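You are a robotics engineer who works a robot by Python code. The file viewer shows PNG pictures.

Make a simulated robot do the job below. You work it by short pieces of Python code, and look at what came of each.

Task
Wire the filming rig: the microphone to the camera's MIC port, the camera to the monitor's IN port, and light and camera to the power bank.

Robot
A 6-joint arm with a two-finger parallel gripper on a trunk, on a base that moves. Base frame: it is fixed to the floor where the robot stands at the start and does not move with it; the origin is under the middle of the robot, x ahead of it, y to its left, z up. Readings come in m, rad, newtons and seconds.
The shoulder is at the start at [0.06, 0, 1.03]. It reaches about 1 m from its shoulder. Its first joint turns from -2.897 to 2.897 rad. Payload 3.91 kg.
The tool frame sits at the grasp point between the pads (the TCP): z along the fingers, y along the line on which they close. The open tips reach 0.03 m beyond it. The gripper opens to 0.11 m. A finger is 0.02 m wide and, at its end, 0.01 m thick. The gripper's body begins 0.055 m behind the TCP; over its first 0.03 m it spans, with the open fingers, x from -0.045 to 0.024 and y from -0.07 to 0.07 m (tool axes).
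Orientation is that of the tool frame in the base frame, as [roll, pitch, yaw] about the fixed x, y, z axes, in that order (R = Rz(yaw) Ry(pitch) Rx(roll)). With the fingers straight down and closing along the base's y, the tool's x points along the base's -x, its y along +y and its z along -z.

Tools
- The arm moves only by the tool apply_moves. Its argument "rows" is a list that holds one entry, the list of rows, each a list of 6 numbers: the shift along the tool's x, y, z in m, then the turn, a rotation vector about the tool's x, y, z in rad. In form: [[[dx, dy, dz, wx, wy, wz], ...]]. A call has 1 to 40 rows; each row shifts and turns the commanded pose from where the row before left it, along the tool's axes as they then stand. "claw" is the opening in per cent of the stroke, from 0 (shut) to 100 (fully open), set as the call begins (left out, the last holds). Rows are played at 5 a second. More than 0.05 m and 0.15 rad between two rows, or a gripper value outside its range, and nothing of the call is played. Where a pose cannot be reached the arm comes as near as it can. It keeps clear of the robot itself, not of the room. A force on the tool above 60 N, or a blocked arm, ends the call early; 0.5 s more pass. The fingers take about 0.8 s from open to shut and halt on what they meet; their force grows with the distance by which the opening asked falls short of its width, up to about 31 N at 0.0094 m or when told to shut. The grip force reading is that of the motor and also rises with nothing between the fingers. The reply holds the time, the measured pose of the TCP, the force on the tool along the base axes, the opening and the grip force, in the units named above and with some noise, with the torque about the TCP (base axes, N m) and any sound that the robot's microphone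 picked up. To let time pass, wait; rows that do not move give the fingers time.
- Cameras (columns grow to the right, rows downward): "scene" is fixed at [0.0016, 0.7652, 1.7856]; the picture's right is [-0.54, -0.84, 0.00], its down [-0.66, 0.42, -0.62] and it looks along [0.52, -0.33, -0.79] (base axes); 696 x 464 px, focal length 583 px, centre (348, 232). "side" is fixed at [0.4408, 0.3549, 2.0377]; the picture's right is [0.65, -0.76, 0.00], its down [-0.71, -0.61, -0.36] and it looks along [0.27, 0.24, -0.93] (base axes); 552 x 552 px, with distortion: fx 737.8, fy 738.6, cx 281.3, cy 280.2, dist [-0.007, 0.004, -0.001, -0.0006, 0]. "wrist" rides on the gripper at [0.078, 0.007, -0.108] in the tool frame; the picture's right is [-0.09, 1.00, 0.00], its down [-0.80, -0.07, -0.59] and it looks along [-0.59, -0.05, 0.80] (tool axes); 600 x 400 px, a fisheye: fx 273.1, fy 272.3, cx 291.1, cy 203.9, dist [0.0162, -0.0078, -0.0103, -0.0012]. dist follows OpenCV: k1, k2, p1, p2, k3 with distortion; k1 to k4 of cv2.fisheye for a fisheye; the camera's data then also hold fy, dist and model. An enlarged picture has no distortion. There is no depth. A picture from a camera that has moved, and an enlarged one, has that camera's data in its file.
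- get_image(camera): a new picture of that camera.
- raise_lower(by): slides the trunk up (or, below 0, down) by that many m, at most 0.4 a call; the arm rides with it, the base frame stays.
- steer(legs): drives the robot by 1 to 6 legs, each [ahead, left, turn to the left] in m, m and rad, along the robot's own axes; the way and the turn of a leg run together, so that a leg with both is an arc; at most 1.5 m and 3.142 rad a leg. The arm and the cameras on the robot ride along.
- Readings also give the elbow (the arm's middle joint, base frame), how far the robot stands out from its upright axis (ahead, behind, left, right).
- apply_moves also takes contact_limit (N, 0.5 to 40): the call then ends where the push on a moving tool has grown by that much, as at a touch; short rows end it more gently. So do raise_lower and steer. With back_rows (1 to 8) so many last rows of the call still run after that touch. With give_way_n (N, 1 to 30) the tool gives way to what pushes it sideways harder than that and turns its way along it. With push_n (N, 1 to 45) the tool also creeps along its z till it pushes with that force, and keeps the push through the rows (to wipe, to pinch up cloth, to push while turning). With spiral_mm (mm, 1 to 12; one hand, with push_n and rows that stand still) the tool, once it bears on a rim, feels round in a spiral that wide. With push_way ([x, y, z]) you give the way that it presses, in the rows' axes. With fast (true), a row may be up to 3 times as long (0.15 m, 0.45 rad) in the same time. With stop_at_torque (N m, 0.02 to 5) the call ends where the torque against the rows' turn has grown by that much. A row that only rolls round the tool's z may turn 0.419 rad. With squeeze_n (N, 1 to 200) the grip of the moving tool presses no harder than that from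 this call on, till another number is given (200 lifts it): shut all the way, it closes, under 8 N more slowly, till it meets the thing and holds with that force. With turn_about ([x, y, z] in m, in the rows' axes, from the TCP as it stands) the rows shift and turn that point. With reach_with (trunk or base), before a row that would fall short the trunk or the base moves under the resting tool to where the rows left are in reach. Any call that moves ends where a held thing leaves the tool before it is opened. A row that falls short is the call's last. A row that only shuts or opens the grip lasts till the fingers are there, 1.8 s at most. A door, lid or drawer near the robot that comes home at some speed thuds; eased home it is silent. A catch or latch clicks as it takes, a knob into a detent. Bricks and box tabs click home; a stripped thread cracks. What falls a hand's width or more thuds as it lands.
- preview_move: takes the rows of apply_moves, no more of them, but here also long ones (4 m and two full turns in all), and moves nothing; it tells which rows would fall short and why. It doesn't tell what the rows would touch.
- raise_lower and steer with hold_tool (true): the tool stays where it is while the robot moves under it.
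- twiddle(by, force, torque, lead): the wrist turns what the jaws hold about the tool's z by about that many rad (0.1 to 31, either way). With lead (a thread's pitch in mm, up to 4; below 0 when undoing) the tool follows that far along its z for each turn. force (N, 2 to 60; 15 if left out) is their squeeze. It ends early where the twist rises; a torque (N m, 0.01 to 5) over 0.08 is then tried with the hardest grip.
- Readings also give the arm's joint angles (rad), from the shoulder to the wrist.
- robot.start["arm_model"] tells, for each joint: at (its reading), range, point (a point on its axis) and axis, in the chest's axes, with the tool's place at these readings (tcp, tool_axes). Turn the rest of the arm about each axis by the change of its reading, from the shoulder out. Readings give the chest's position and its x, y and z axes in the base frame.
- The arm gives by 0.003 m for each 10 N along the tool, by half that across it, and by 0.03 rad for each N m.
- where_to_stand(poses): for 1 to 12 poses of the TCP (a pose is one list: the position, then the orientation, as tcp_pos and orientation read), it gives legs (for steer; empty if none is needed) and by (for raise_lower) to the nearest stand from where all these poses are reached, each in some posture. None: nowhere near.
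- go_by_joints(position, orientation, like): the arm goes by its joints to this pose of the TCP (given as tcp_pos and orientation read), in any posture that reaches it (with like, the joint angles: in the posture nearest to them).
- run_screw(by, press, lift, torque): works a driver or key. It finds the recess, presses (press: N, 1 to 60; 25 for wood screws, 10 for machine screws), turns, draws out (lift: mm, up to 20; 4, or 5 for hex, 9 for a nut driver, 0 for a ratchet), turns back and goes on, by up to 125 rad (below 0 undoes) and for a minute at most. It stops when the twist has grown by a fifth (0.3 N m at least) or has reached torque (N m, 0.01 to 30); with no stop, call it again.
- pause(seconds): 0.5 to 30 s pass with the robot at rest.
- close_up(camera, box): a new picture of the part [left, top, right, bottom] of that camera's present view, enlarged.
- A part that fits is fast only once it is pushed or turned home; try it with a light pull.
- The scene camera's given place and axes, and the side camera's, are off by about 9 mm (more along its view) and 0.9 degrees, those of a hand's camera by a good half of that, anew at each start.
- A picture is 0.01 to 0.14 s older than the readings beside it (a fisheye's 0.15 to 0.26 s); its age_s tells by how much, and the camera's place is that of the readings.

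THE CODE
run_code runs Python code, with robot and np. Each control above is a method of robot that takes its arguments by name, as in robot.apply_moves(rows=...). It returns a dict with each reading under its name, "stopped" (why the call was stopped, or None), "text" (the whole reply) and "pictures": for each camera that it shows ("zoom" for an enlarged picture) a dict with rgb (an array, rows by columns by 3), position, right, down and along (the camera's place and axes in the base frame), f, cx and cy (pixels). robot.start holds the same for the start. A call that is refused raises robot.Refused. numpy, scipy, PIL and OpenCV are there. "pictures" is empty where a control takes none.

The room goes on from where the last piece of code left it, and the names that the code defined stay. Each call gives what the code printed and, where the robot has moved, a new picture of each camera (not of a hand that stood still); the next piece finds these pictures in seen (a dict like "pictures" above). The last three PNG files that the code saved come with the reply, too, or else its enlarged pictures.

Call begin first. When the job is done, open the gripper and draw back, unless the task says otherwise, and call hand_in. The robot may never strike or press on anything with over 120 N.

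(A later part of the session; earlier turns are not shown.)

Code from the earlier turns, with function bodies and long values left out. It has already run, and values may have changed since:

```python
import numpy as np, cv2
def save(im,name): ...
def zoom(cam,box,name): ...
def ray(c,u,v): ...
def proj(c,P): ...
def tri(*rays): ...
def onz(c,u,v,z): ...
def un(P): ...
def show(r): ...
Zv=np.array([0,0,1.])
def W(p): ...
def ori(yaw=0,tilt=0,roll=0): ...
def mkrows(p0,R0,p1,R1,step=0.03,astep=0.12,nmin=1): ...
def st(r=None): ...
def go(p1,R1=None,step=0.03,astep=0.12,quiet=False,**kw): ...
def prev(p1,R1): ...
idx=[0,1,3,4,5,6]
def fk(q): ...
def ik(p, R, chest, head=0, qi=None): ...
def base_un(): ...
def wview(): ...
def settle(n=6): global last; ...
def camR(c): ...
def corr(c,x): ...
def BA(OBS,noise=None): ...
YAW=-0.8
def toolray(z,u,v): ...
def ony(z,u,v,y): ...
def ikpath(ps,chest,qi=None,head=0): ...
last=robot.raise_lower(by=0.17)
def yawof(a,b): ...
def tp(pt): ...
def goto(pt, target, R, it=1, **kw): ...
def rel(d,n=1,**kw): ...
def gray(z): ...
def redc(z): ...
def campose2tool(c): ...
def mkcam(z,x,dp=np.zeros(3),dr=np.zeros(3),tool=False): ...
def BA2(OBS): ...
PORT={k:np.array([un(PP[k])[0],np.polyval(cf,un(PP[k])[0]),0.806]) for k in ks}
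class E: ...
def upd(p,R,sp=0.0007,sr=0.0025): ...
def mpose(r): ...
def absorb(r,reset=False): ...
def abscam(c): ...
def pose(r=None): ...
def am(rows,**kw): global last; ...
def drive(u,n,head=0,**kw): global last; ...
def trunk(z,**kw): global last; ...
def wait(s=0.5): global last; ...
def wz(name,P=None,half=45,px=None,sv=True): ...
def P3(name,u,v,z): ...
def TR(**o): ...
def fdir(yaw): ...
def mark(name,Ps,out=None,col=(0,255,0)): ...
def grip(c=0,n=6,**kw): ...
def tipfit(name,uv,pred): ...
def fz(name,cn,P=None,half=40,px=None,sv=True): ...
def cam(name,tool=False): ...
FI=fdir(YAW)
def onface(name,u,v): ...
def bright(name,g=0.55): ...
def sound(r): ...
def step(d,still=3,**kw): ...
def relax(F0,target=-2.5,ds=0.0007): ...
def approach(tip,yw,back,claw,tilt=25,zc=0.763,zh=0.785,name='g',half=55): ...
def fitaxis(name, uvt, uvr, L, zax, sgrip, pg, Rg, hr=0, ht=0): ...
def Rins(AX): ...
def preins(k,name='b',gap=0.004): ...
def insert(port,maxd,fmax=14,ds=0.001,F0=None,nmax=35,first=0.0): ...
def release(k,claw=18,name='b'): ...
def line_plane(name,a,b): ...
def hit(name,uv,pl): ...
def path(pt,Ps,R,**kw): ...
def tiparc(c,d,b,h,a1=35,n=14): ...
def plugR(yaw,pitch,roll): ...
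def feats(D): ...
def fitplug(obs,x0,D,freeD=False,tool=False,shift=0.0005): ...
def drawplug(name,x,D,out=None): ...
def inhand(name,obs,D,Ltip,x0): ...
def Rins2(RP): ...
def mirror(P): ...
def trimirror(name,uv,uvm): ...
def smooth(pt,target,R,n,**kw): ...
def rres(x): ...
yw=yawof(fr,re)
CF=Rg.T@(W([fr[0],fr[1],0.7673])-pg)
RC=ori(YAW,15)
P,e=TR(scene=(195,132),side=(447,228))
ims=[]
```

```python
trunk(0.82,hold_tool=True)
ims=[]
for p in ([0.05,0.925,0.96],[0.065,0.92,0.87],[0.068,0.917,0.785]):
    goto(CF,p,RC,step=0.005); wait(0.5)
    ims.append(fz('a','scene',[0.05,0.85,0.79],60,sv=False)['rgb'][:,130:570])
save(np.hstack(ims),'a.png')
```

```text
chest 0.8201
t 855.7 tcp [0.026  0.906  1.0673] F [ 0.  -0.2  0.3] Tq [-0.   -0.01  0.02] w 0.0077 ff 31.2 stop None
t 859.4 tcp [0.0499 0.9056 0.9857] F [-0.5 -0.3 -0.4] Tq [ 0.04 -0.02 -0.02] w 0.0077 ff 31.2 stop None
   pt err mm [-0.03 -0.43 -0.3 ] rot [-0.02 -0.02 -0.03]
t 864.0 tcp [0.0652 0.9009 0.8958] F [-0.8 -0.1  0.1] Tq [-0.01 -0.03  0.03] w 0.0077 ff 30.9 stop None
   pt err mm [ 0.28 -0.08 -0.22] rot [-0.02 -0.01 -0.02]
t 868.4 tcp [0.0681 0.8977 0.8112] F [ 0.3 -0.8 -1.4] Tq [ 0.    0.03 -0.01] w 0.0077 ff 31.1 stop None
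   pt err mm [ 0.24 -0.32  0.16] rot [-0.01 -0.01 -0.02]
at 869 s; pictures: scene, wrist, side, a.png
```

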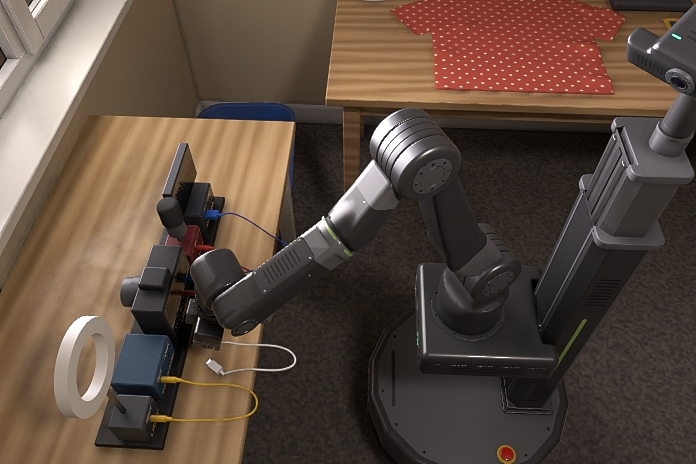

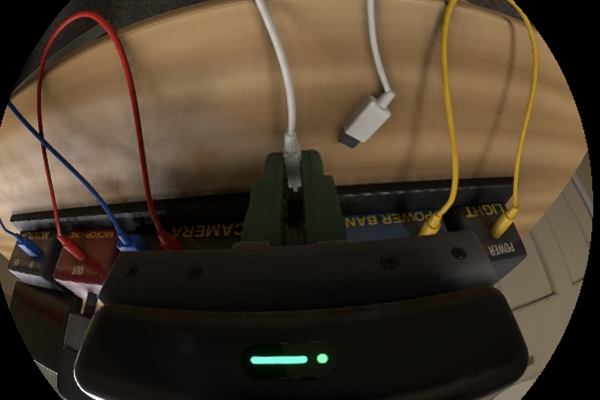

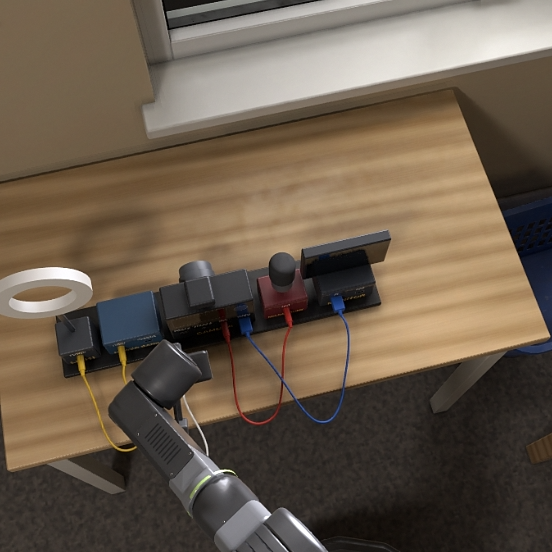

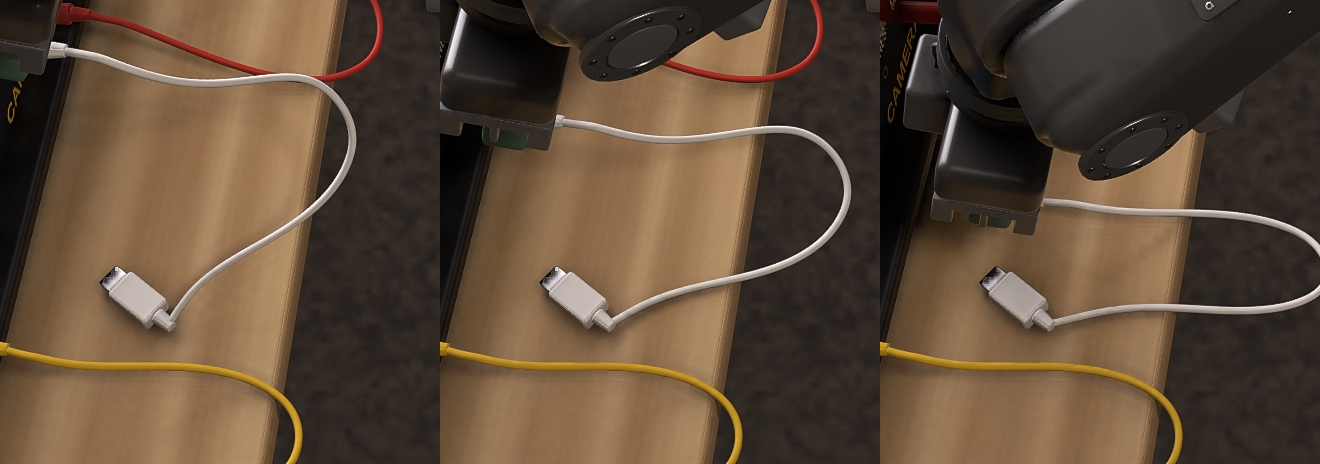

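```python
goto(CF,[0.068,0.925,0.772],RC,step=0.004)
goto(CF,[0.068,0.925,0.7678],RC,step=0.0015)
grip(15); rel([0,-0.005,0.04],8)
cA=P3('scene',214,367,0.768); print(cA)
go(cA+fdir(-33)*0.02+[0,0,0.085],ori(-33,0),claw=26); wait(); wz('h1',cA,40)
go(cA+fdir(-33)*0.005+[0,0,0.055],ori(-33,25)); wait(); wz('h2',cA,45); print(last['joint angles'])
fz('a','scene',[0.05,0.85,0.79],50);
```

```text
t 869.9 tcp [0.0681 0.9058 0.7981] F [ 0.4 -0.1 -0.3] Tq [-0.04 -0.    0.  ] w 0.0077 ff 31.0 stop None
   pt err mm [ 0.23 -0.18  0.01] rot [-0.01 -0.01 -0.01]
t 870.8 tcp [0.0684 0.906  0.7938] F [-0.4 -0.4  1.5] Tq [0.02 0.01 0.  ] w 0.0077 ff 30.5 stop None
   pt err mm [ 0.53 -0.02 -0.01] rot [-0.01 -0.01 -0.01]
t 872.5 tcp [0.0687 0.906  0.7938] F [-0.7 -0.1  0.6] Tq [ 0.01 -0.01 -0.03] w 0.0171 ff 0.0 stop None
t 874.6 tcp [0.0684 0.9012 0.8338] F [-0.5  0.2  0.1] Tq [-0.01  0.03  0.01] w 0.0171 ff 0.0 stop None
[0.0247 0.8904 0.768 ]
t 876.3 tcp [0.0357 0.9074 0.853 ] F [-1.2 -0.5 -0.2] Tq [-0.05  0.   -0.03] w 0.0291 ff 0.1 stop None
   err [ 0.0598  0.233  -0.    ] [-0.04 -0.03  0.  ]
t 878.0 tcp [0.0276 0.8949 0.8224] F [ 0.5 -0.5 -0.1] Tq [ 0.03 -0.    0.05] w 0.0291 ff 0.1 stop None
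   err [ 0.1255  0.2854 -0.55  ] [-0.04 -0.01 -0.01]
[-0.651, 0.63, 0.0, 1.44, -0.496, 0.979, 1.489]
at 878 s; pictures: scene, wrist, side, h1.png, h2.png, a.png
```

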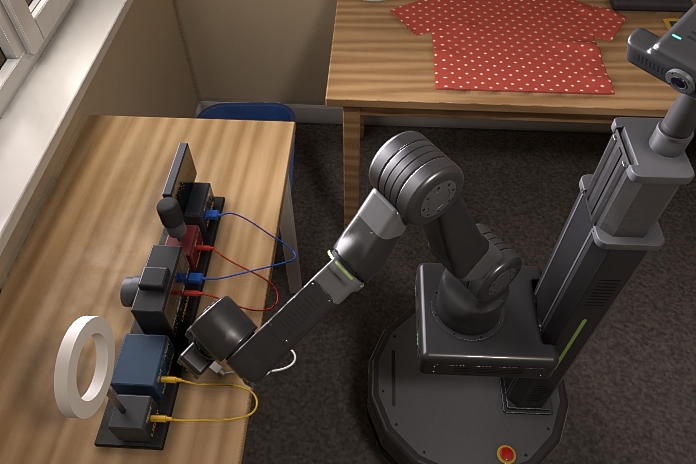

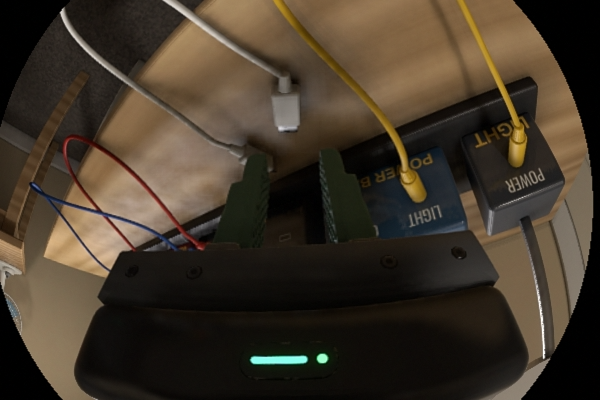

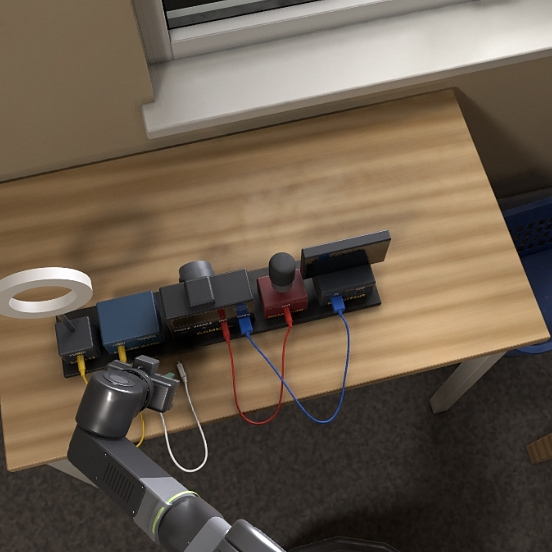

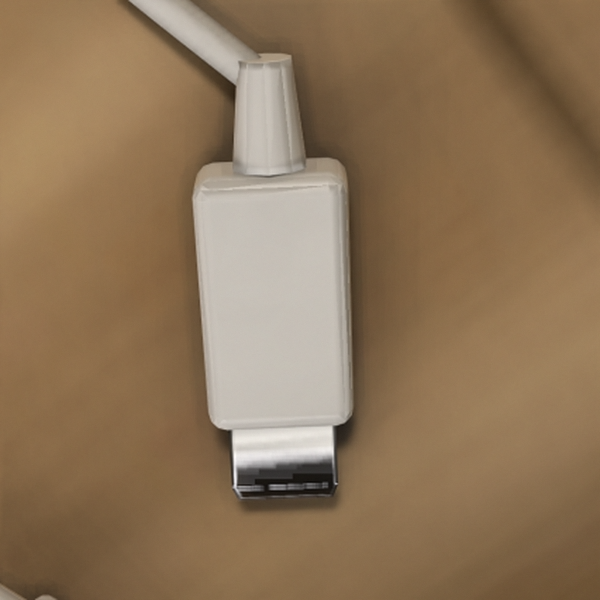

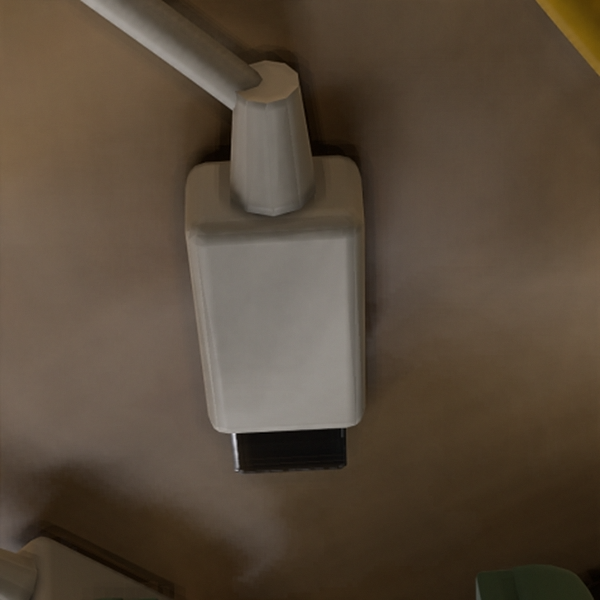

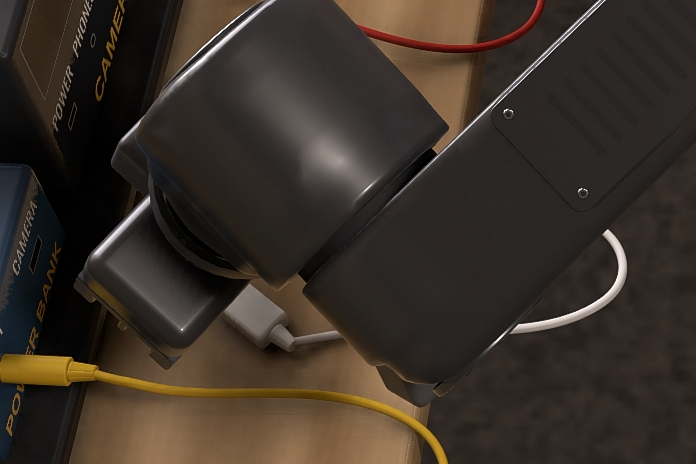

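```python
DA=np.array([0.0255,0.016,0.009,0.008,0.0118,0.0045,0.010])
obs={'h1':dict(FR=(211,430),FL=(351,424),BL=(346,181),BR=(194,190),MR=(233,486),ML=(336,483),RE=(265,60)),
'h2':dict(FR=(212,433),FL=(363,427),BL=(363,225),BR=(188,235),MR=(236,471),ML=(346,466),RE=(267,82),bR=(189,165),bL=(357,155))}
xh,DA=fitplug(obs,[0.03,0.90,0.766,-33,0,0],DA,freeD=True)
yw=xh[3]; front=xh[:3].copy()
approach(front,yw,0.0215,23,zc=0.7633,zh=0.782)
grip(0); wait(); pg,Rg=pose()
rel([0.003,0,0.025],6); wait(); wz('g2',px=(293,165),half=40); bright('g2',0.8)
```

```text
pos [0.0323 0.8975 0.7677] ypr [-35.5  -0.1   0.1] sd [0.2 0.9 0.6] dims [24.9 16.   9.9  6.9 11.7  5.8 10.4] rms 0.35
t 879.4 tcp [0.018  0.8772 0.8103] F [-0.3  0.   0.9] Tq [0. 0. 0.] w 0.0249 ff 0.0 stop None
   pt err mm [ 0.08 -0.13 -0.01] rot [-0.   -0.02  0.01]
t 880.4 tcp [0.018  0.8772 0.7964] F [ 0.8 -0.4  0.1] Tq [0.05 0.01 0.02] w 0.0249 ff 0.2 stop None
   pt err mm [ 0.14 -0.1  -0.13] rot [-0.   -0.02  0.01]
t 881.3 tcp [0.0177 0.8772 0.792 ] F [-0.  -0.1 -0.7] Tq [-0.02 -0.    0.01] w 0.0249 ff 0.0 stop None
   pt err mm [-0.17 -0.13  0.41] rot [-0.01 -0.01  0.02]
t 883.6 tcp [0.0178 0.8771 0.7923] F [ 0.2 -0.6  0.3] Tq [ 0.01 -0.04  0.02] w 0.0149 ff 31.1 stop None
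t 885.7 tcp [0.0207 0.877  0.8174] F [-0.7  0.1  0.7] Tq [-0.02  0.01  0.04] w 0.0149 ff 31.1 stop None
at 886 s; pictures: scene, wrist, side, g.png, g2.png
```

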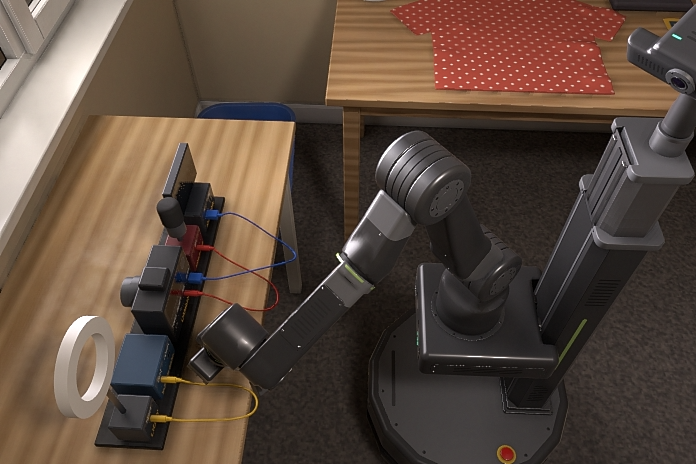

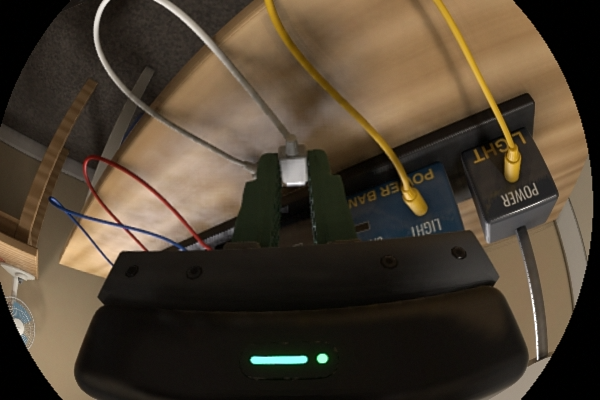

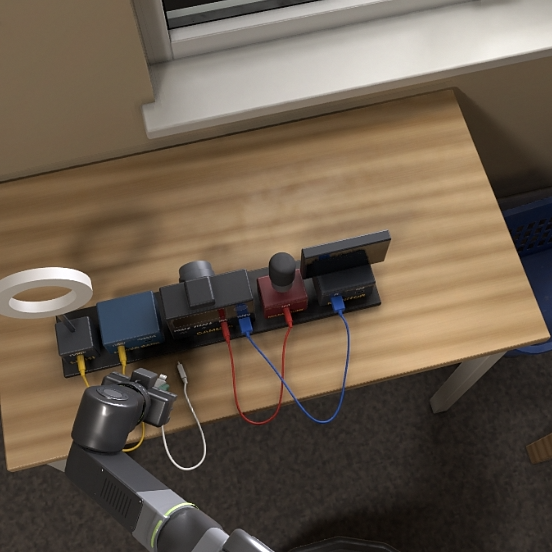

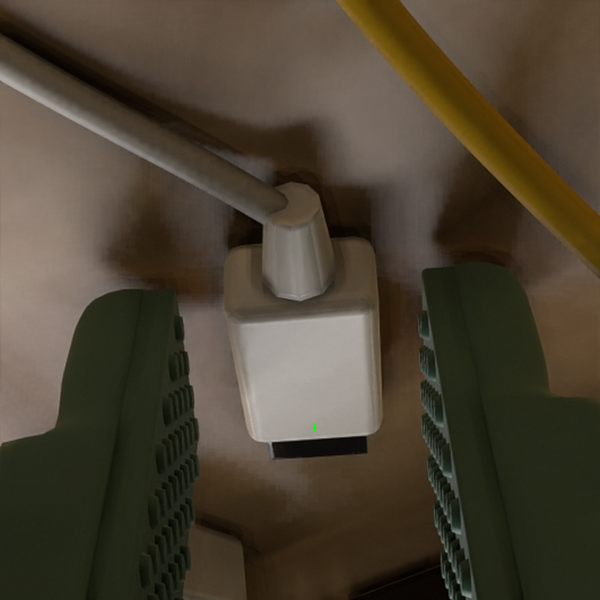

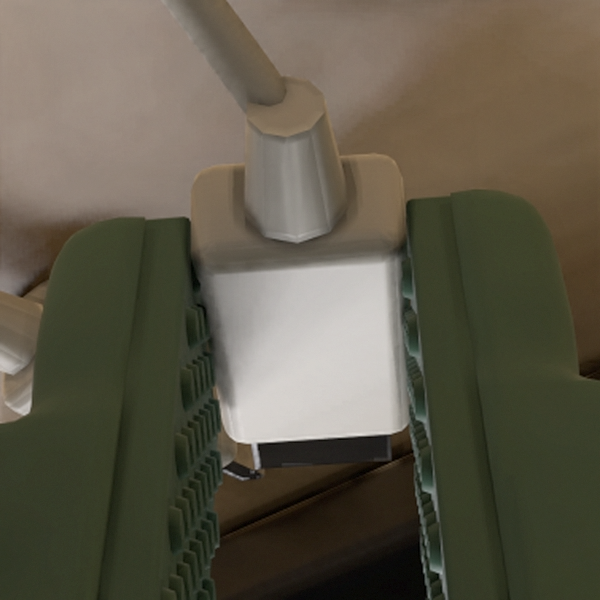

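```python
TIP,RP=inhand('g2',dict(FR=(225,443),FL=(408,431),BL=(405,251),BR=(195,267),bR=(193,168),bL=(401,152),MR=(257,469),ML=(391,461),RE=(286,106)),DA,0.009,xh+[0,0,0.025,0,0,0])
print(TIP,RP[:,0],front); RI=Rins2(RP)
cC=np.array([0.068,0.912,0.767])
goto(TIP,[0.035,0.93,0.812],RI,step=0.004,astep=0.05); wait(0.5)
z1=wz('a',cC,45,sv=False)['rgb']
goto(TIP,[0.075,0.95,0.812],RI,step=0.004); wait(0.5)
z2=wz('a',cC,45,sv=False)['rgb']
save(np.hstack([z1,z2]),'a.png')
```

```text
pos [0.0355 0.8974 0.7905] ypr [-35.8  -0.4   0.4] sd [0.2 0.4 0.5] dims [24.9 16.   9.9  6.9 11.7  5.8 10.4] rms 0.58
front at grasp [0.0325 0.8976 0.7654]
[-0.0197 -0.0001  0.039 ] [-0.903  -0.0057  0.4297] [0.0323 0.8975 0.7677]
t 889.0 tcp [0.0344 0.8958 0.839 ] F [-0.2  0.1 -0.2] Tq [0.   0.01 0.02] w 0.0149 ff 30.5 stop None
   pt err mm [0.   0.31 0.23] rot [ 0.01  0.01 -0.01]
t 892.2 tcp [0.0743 0.9154 0.8388] F [ 0.5 -0.6 -0.1] Tq [ 0.01 -0.01 -0.01] w 0.0149 ff 30.7 stop None
   pt err mm [-0.08 -0.08  0.05] rot [ 0.02  0.02 -0.02]
at 893 s; pictures: scene, wrist, side, g2.png, a.png
```

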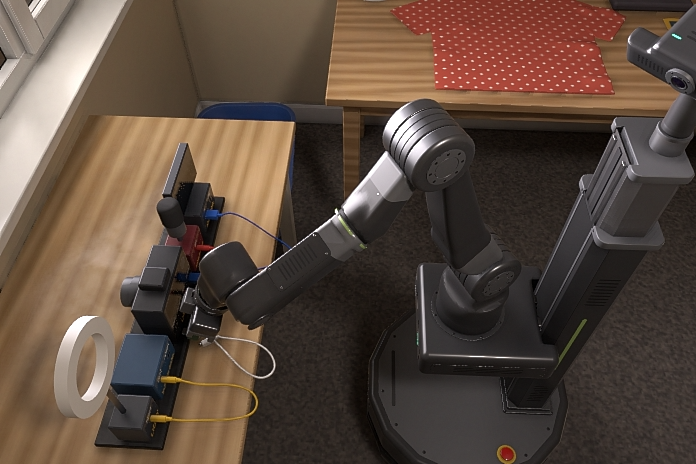

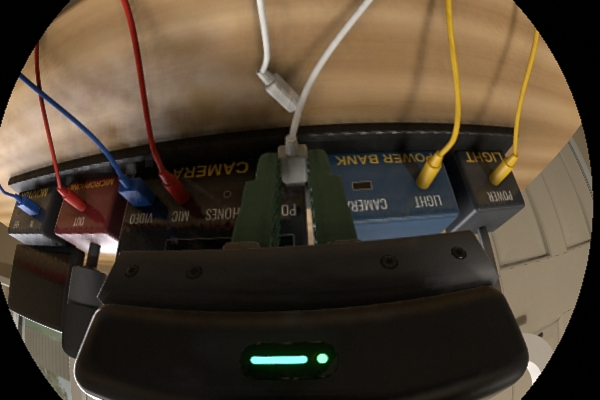

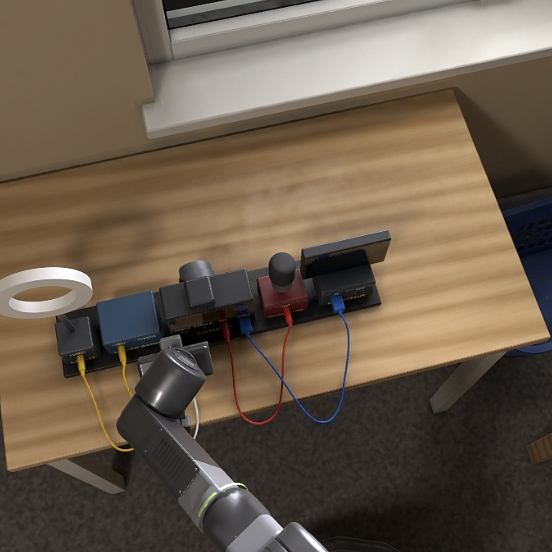

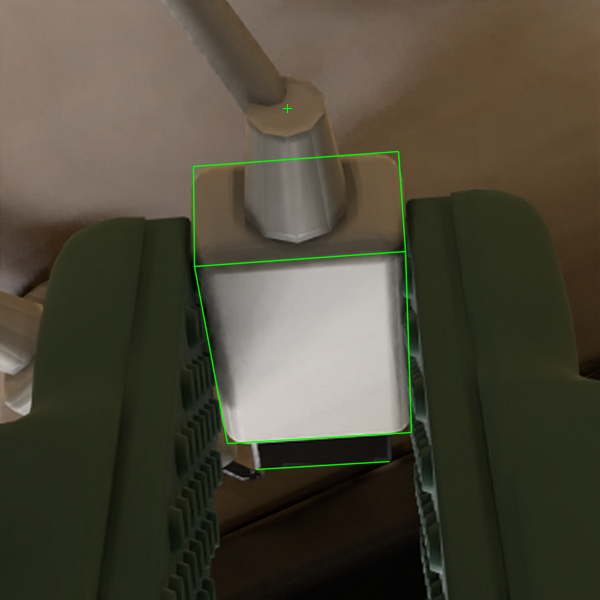

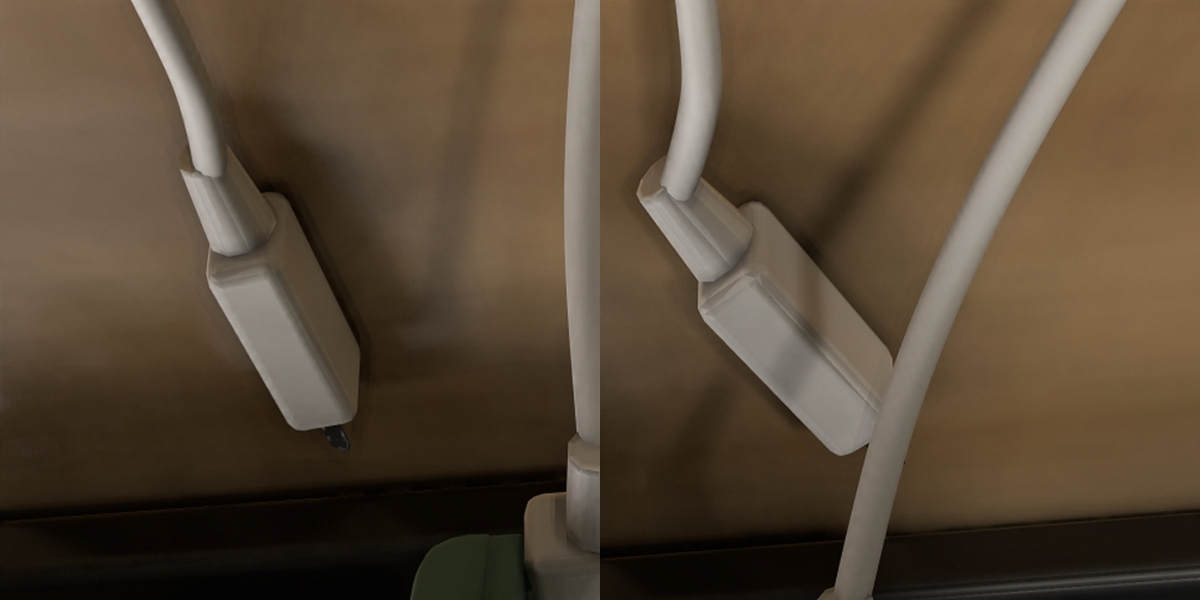

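```python
goto(TIP,PORT['BCAM']-FI*0.016,RI,step=0.004)
goto(TIP,PORT['BCAM']-FI*0.005,RI,step=0.003); wait(0.5)
wz('b',PORT['BCAM'],34); mark('b',[PORT['BCAM'],tp(TIP)]); bright('b')
```

```text
t 895.7 tcp [0.0274 0.9173 0.8329] F [-0.5  1.4  0.1] Tq [-0.    0.02 -0.02] w 0.0149 ff 30.5 stop None
   pt err mm [0.21 0.12 0.14] rot [ 0.02  0.01 -0.02]
t 896.7 tcp [0.0276 0.9282 0.8328] F [ 0.7 -1.1 -0.6] Tq [-0.03  0.02 -0.01] w 0.0149 ff 31.6 stop None
   pt err mm [0.23 0.05 0.08] rot [ 0.02  0.01 -0.02]
at 897 s; pictures: scene, wrist, side, b.png
```

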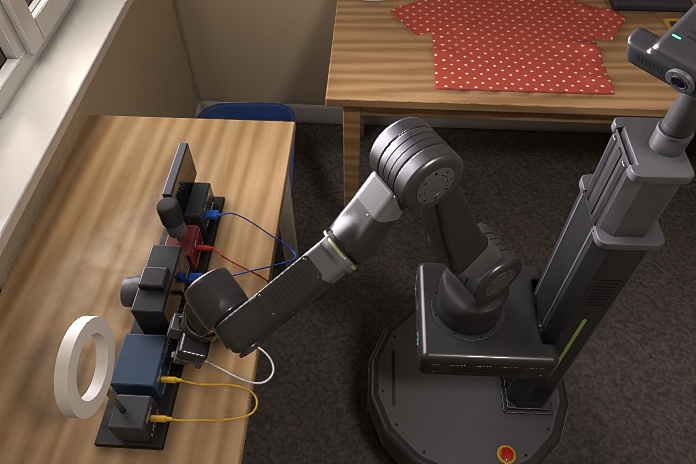

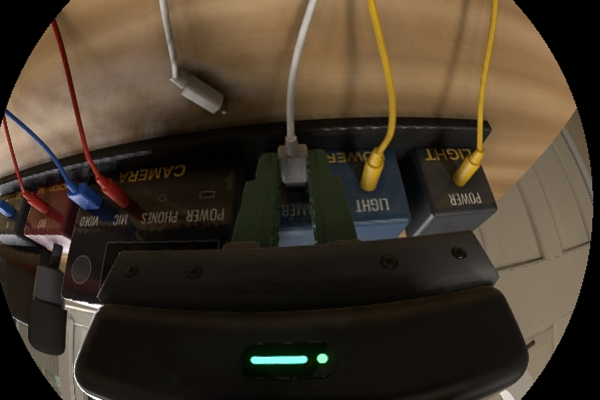

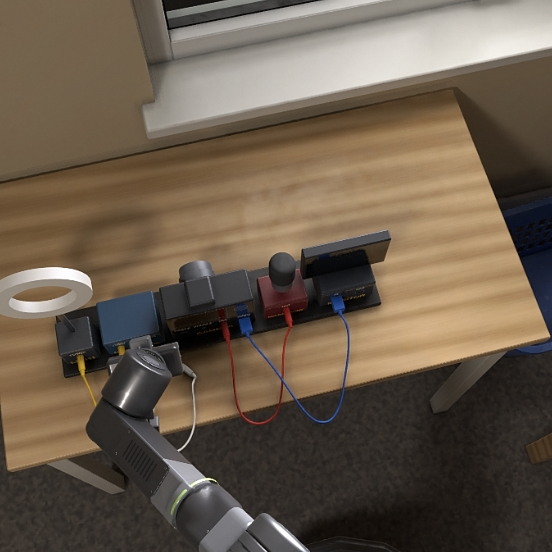

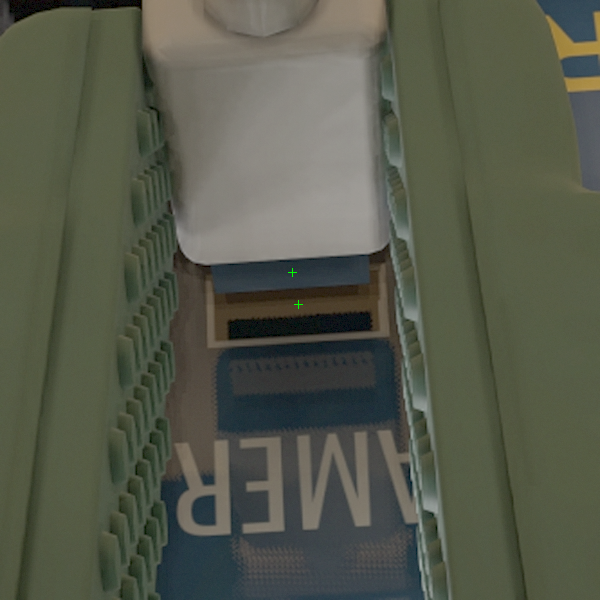

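```python
pt=onface('b',297,304); step(np.array([0,0.001,0.0005]))
F0=insert(pt,0.015,fmax=17,first=0.001)
wz('b',pt,45); bright('b')
```

```text
0 depth -1.2 lat 0.8 0.3 Fax -0.4 Fu 0.3 Fz -0.3 w 0.0149 [] 
1 depth -0.6 lat -0.9 1.2 Fax 0.6 Fu 0.9 Fz 0.3 w 0.0149 [] 
2 depth -1.5 lat -0.0 0.8 Fax -0.3 Fu 0.8 Fz -0.4 w 0.0149 [] 
3 depth 0.2 lat 0.9 0.2 Fax 1.7 Fu 0.1 Fz -0.3 w 0.0149 [] 
4 depth 1.6 lat -0.2 1.4 Fax 2.7 Fu 1.9 Fz -1.1 w 0.0149 [] 
5 depth 1.9 lat -0.2 1.3 Fax 4.6 Fu -0.4 Fz -1.4 w 0.0149 [] 
6 depth 2.1 lat 1.0 0.8 Fax 4.4 Fu -0.3 Fz -2.1 w 0.0149 [] 
7 depth 2.5 lat 1.1 0.7 Fax 6.4 Fu -0.5 Fz -0.7 w 0.0149 [] 
8 depth 3.7 lat 0.4 1.7 Fax 8.0 Fu 1.0 Fz -0.9 w 0.0149 [] 
9 depth 4.1 lat 0.4 1.7 Fax 9.3 Fu 1.8 Fz 1.0 w 0.0149 [] 
10 depth 4.1 lat 0.4 1.7 Fax 10.1 Fu 0.3 Fz 0.8 w 0.0149 [] 
11 depth 6.5 lat -0.6 0.8 Fax 8.0 Fu 0.3 Fz -2.1 w 0.0149 [] 
12 depth 6.5 lat -0.6 -0.4 Fax 7.3 Fu 2.2 Fz 1.3 w 0.0149 ['heard: snap'] 
13 depth 8.7 lat 1.2 -0.5 Fax 9.0 Fu 0.5 Fz 0.8 w 0.0149 [] 
14 depth 9.2 lat 1.2 -0.5 Fax 9.2 Fu 2.9 Fz 3.7 w 0.0149 [] 
15 depth 9.1 lat 1.2 -0.5 Fax 10.1 Fu 0.3 Fz 0.4 w 0.0149 [] 
16 depth 8.2 lat -0.4 -0.0 Fax 14.8 Fu 0.9 Fz 0.6 w 0.0149 [] 
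17 depth 8.2 lat -0.4 -0.1 Fax 17.6 Fu 0.8 Fz 0.9 w 0.0149 []
at 920 s; pictures: scene, wrist, side, b.png
```

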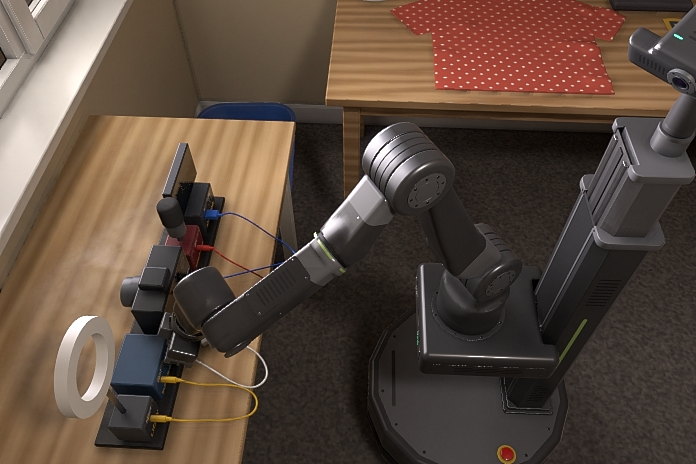

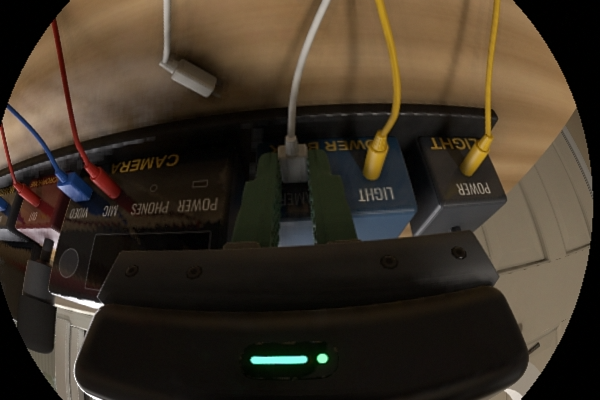

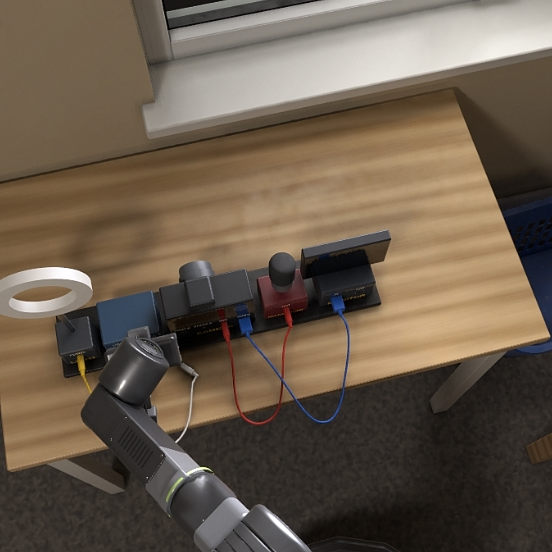

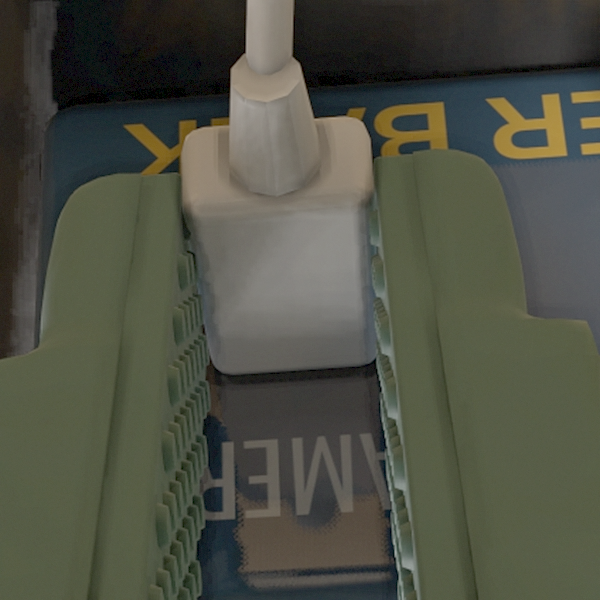

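```python
release('BCAM',claw=22)
cC=P3('side',188,370,0.768); print(cC)
go(cC+fdir(45)*0.0+[0,-0.012,0.11],ori(30,10),claw=19); wait(); wz('u4',cC,42); print(last['joint angles'])
```

```text
Fax 8.8 [ 1.4 -8.8  0. ] []
Fax 7.5 [ 1.3 -7.5  1.3] []
Fax 5.0 [ 0.1 -5.   0.1] []
Fax 2.8 [-1.2 -2.8  1.4] []
Fax 0.0 [-1.7  0.  -0.4] []
Fax -1.1 [-0.8  1.1 -0.3] []
Fax -3.2 [-0.5  3.2 -0.7] []
t 931.5 tcp [0.0278 0.9395 0.8335] F [-0.6  0.4 -0.7] Tq [-0.01  0.03  0.  ] w 0.024 ff 0.2 stop None
t 932.9 tcp [0.0275 0.9248 0.8634] F [ 1.4 -0.   0.6] Tq [-0.    0.02  0.04] w 0.024 ff 0.0 stop None
t 933.9 tcp [0.0273 0.9001 0.8932] F [ 1.   0.1 -0.4] Tq [0.   0.03 0.03] w 0.024 ff 0.1 stop None
[0.082  0.9105 0.768 ]
t 935.9 tcp [0.082  0.8985 0.8783] F [0.3 0.3 0.2] Tq [-0.   -0.01 -0.02] w 0.021 ff 0.0 stop None
   err [0.0112 0.0749 0.3273] [ 0.01 -0.02  0.  ]
[-0.422, 0.527, 0.0, 1.285, 0.019, 1.155, -0.108]
at 936 s; pictures: scene, wrist, side, b.png, c.png, u4.png
```

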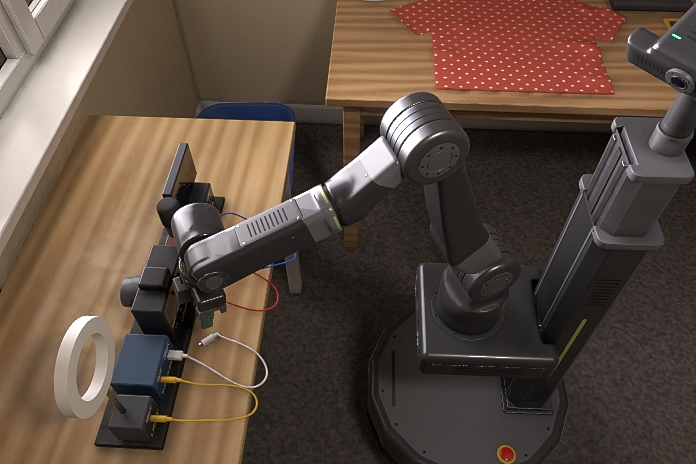

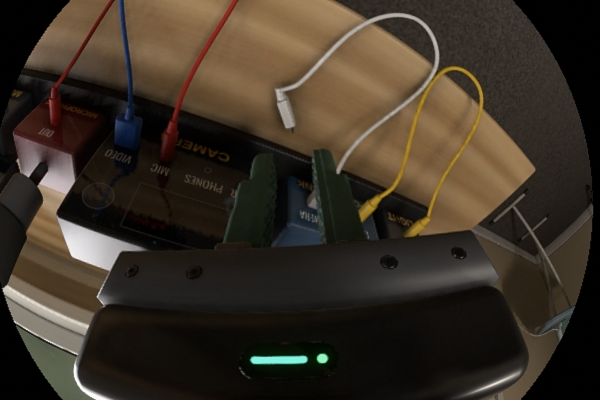

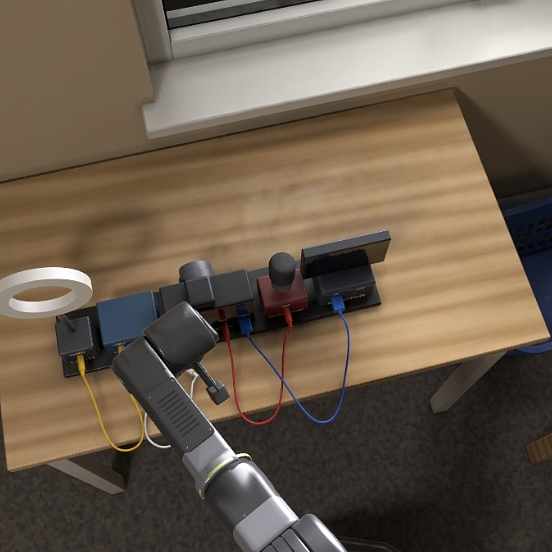

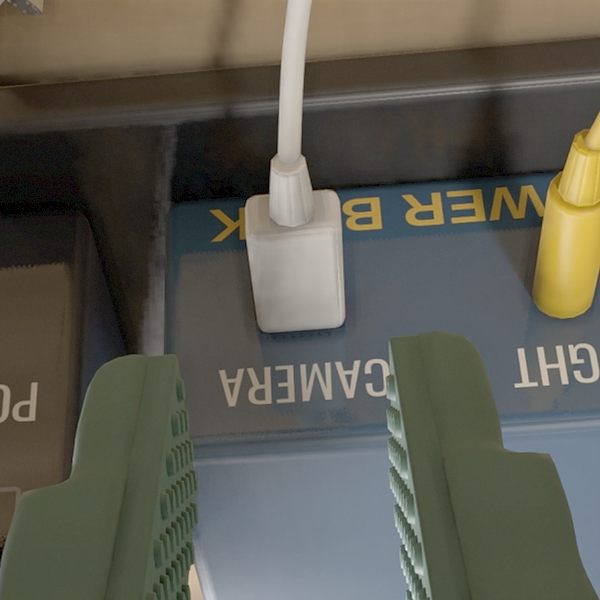

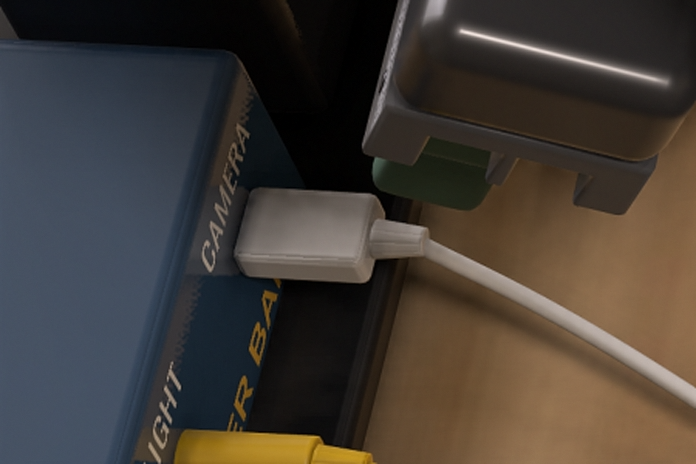

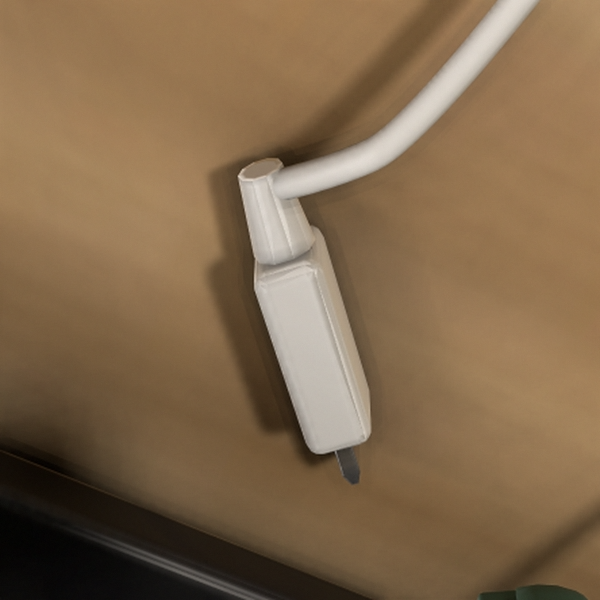

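```python
fr=P3('u4',337,448,0.7737); re=P3('u4',286,277,0.7737); yw=yawof(fr,re); cC=(fr+re)/2; print(fr,re,yw,cC)
q=np.array(last['joint angles'])[idx]
for ch in [(0.25,0.31,0.82),(0.25,0.31,0.72),(0.15,0.25,0.72),(0.05,0.28,0.72)]:
    print(ch); qq=q.copy()
    for p,R in [([0.08,0.91,0.80],ori(47,10)),([0.09,0.88,0.80],ori(-10,0)),([0.09,0.88,0.80],ori(-70,0)),([0.095,0.87,0.795],ori(-70,0,22)),([0.097,0.86,0.79],ori(-70,0,45)),([0.09,0.88,0.79],ori(-70,25)),([0.09,0.93,0.83],ori(0,25))]:
        qq,e=ik(p,R,ch,0,qq); print(qq.round(2),round(e,4))
print(un(ori(-70,0,45)[:,2]))
```

```text
[0.072  0.9219 0.7737] [0.0876 0.9033 0.7737] 39.955320518345516 [0.0798 0.9126 0.7737]
(0.25, 0.31, 0.82)
[-0.39  0.65  1.31  0.09  1.02 -0.47] 0.0
[-0.43  0.65  1.33  0.    1.17  0.6 ] 0.0
[-0.43  0.65  1.33  0.    1.17  1.65] 0.0
[-0.44  0.51  1.64 -0.06  0.61  1.7 ] 0.0
[-0.42  0.47  1.89  0.04 -0.    1.57] 0.0155
[-0.57  0.7   1.42 -0.46  1.17  2.01] 0.0
[-0.45  0.57  1.47 -0.28  0.72  0.63] 0.0
(0.25, 0.31, 0.72)
[-0.39  0.56  1.17  0.08  1.26 -0.45] 0.0
[-0.43  0.56  1.18  0.    1.41  0.6 ] 0.0
[-0.43  0.56  1.18  0.    1.41  1.65] 0.0
[-0.44  0.38  1.49 -0.04  0.88  1.68] 0.0
[-0.45  0.28  1.83 -0.29  0.26  1.93] 0.0
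[-0.57  0.59  1.28 -0.43  1.39  1.9 ] 0.0
[-0.45  0.47  1.31 -0.22  0.98  0.54] 0.0
(0.15, 0.25, 0.72)
[-0.19  0.65  1.01  0.11  1.34 -0.65] 0.0
[-0.22  0.64  1.04  0.    1.46  0.39] 0.0
[-0.22  0.64  1.04  0.    1.46  1.44] 0.0
[-0.19  0.47  1.35  0.07  0.94  1.38] 0.0
[-0.16  0.36  1.6   0.34  0.42  1.12] 0.0
[-0.36  0.64  1.21 -0.45  1.32  1.7 ] 0.0
[-0.23  0.56  1.17 -0.12  1.    0.27] 0.0
(0.05, 0.28, 0.72)
[-0.02  0.59  1.11  0.13  1.32 -0.83] 0.0
[-0.05  0.57  1.15  0.    1.42  0.22] 0.0
[-0.05  0.57  1.15  0.    1.42  1.27] 0.0
[0.02 0.41 1.41 0.16 0.96 1.14] 0.0
[0.11 0.32 1.61 0.62 0.57 0.69] 0.0
[-0.19  0.54  1.37 -0.46  1.2   1.58] 0.0
[-0.05  0.48  1.26 -0.03  0.96  0.06] 0.0
[-0.2418  0.6645 -0.7071]
at 936 s; pictures: none, as the robot has not moved
```

```python
rel([0,-0.02,0.02],2)
drive(0.12,0.26,hold_tool=True)
trunk(0.72,hold_tool=True)
go(cC+fdir(yw)*(-0.002)+[0,0,0.07],ori(yw,12),claw=17); wait(); wz('u5',cC,42); mark('u5',[fr,re])
approach(fr,yw,0.020,17,tilt=12,zc=0.7697,zh=0.785)
```

```text
t 937.1 tcp [0.0822 0.8784 0.8984] F [ 0.5 -0.7 -0.4] Tq [0.   0.   0.02] w 0.021 ff 0.1 stop None
base (array([0.1212, 0.2617]), np.float64(0.0055006106011746825)) None
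t 940.5 tcp [0.0801 0.8782 0.8977] F [-0.6 -0.  -0.2] Tq [0.01 0.01 0.03] w 0.021 ff 0.2 stop None
chest 0.7196
t 942.6 tcp [0.0813 0.8788 0.898 ] F [ 0.4  0.1 -0.6] Tq [-0.   -0.01  0.  ] w 0.021 ff 0.1 stop None
t 944.7 tcp [0.0804 0.9104 0.8444] F [-0.  -0.3  0. ] Tq [0.   0.03 0.01] w 0.0192 ff 0.1 stop None
   err [-0.7342 -0.6866  0.6847] [ 0.   -0.02 -0.01]
t 946.2 tcp [0.083  0.9086 0.8132] F [-0.5  0.2 -0.3] Tq [0.01 0.04 0.03] w 0.0192 ff 0.0 stop None
   pt err mm [ 0.17 -0.38 -0.08] rot [ 0.   -0.01 -0.01]
t 947.3 tcp [0.0827 0.9087 0.8026] F [ 0.6 -0.8  0. ] Tq [ 0.01 -0.01 -0.03] w 0.0192 ff 0.1 stop None
   pt err mm [-0.11 -0.25 -0.4 ] rot [ 0.   -0.01 -0.  ]
t 948.1 tcp [0.0828 0.9091 0.7981] F [0.3 0.6 0.6] Tq [ 0.01 -0.   -0.05] w 0.0192 ff 0.0 stop None
   pt err mm [-0.06  0.17  0.13] rot [ 0.   -0.01 -0.  ]
at 949 s; pictures: scene, wrist, side, u5.png, g.png
```

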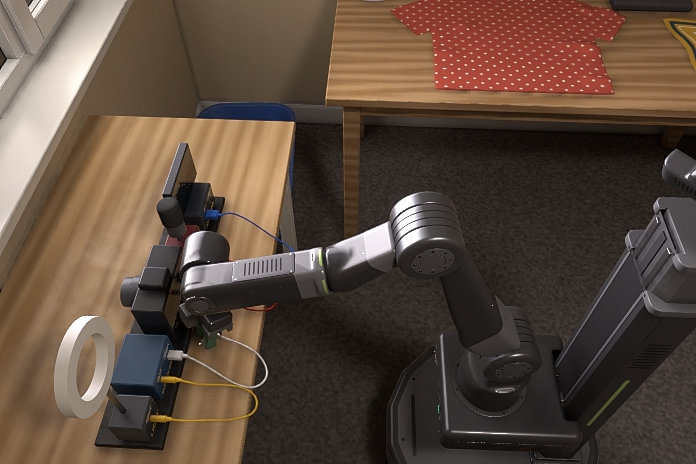

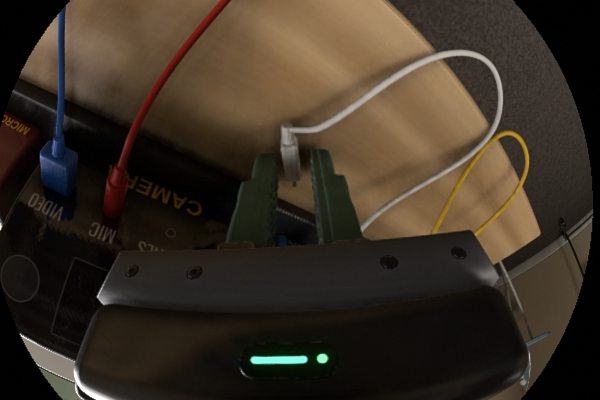

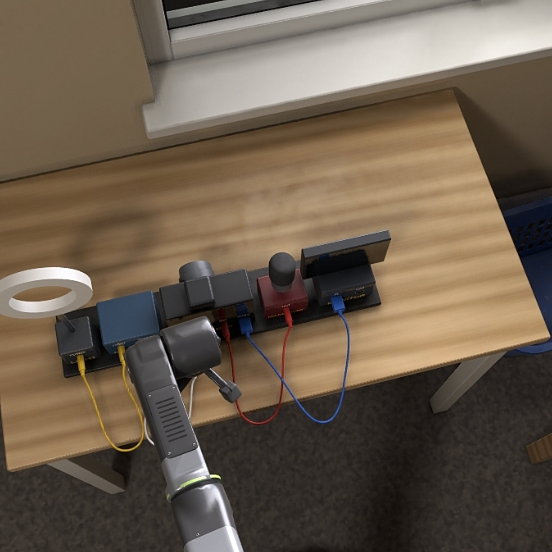

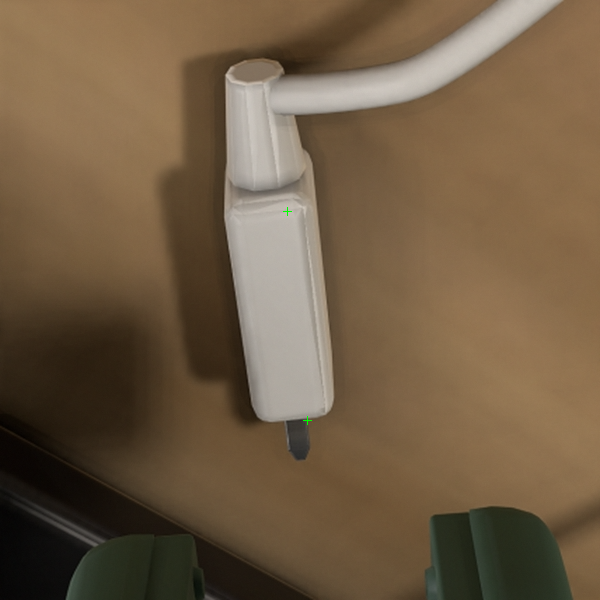

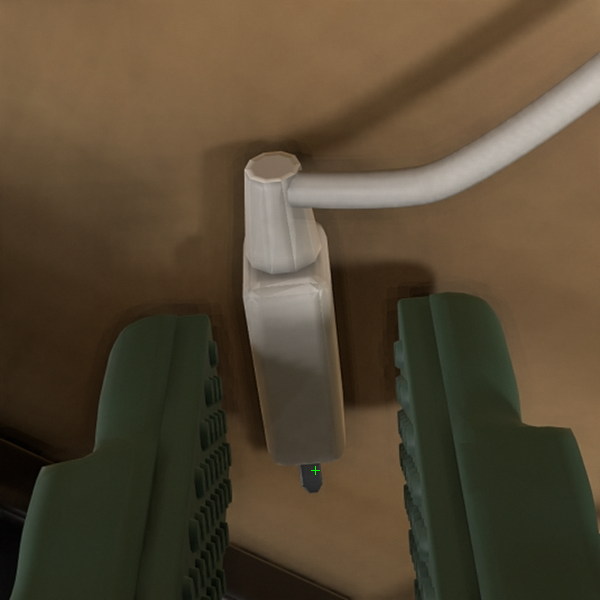

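```python
step(-np.cross(Zv,fdir(yw))*0.001)
grip(0,n=8,squeeze_n=14); wait(); pg,Rg=pose()
CC=Rg.T@(W([*(cC-np.cross(Zv,fdir(yw))*0.001)[:2],0.7673])-pg); print(CC)
goto(CC,[0.085,0.895,0.779],ori(yw,12),step=0.004)
goto(CC,[0.10,0.885,0.779],ori(-70,12),step=0.004,astep=0.08); wait()
wz('a',px=(293,165),half=60); fz('b','scene',[0.07,0.86,0.78],45);
```

```text
t 952.1 tcp [0.0829 0.9097 0.7981] F [-0.2 -0.  -0.3] Tq [ 0.01 -0.02  0.01] w 0.0078 ff 20.7 stop None
[ 0.0023 -0.0005  0.031 ]
t 954.1 tcp [0.0874 0.8915 0.8097] F [-0.4  0.4  0.7] Tq [ 0.01 -0.01  0.  ] w 0.0078 ff 21.0 stop None
   pt err mm [ 0.13  0.   -0.17] rot [-0.02 -0.01 -0.  ]
t 959.4 tcp [0.0962 0.8842 0.8097] F [-0.3 -0.2  1. ] Tq [0.   0.03 0.01] w 0.0078 ff 20.7 stop None
   pt err mm [ 0.31  0.17 -0.18] rot [-0.   -0.01 -0.  ]
at 960 s; pictures: scene, wrist, side, a.png, b.png
```

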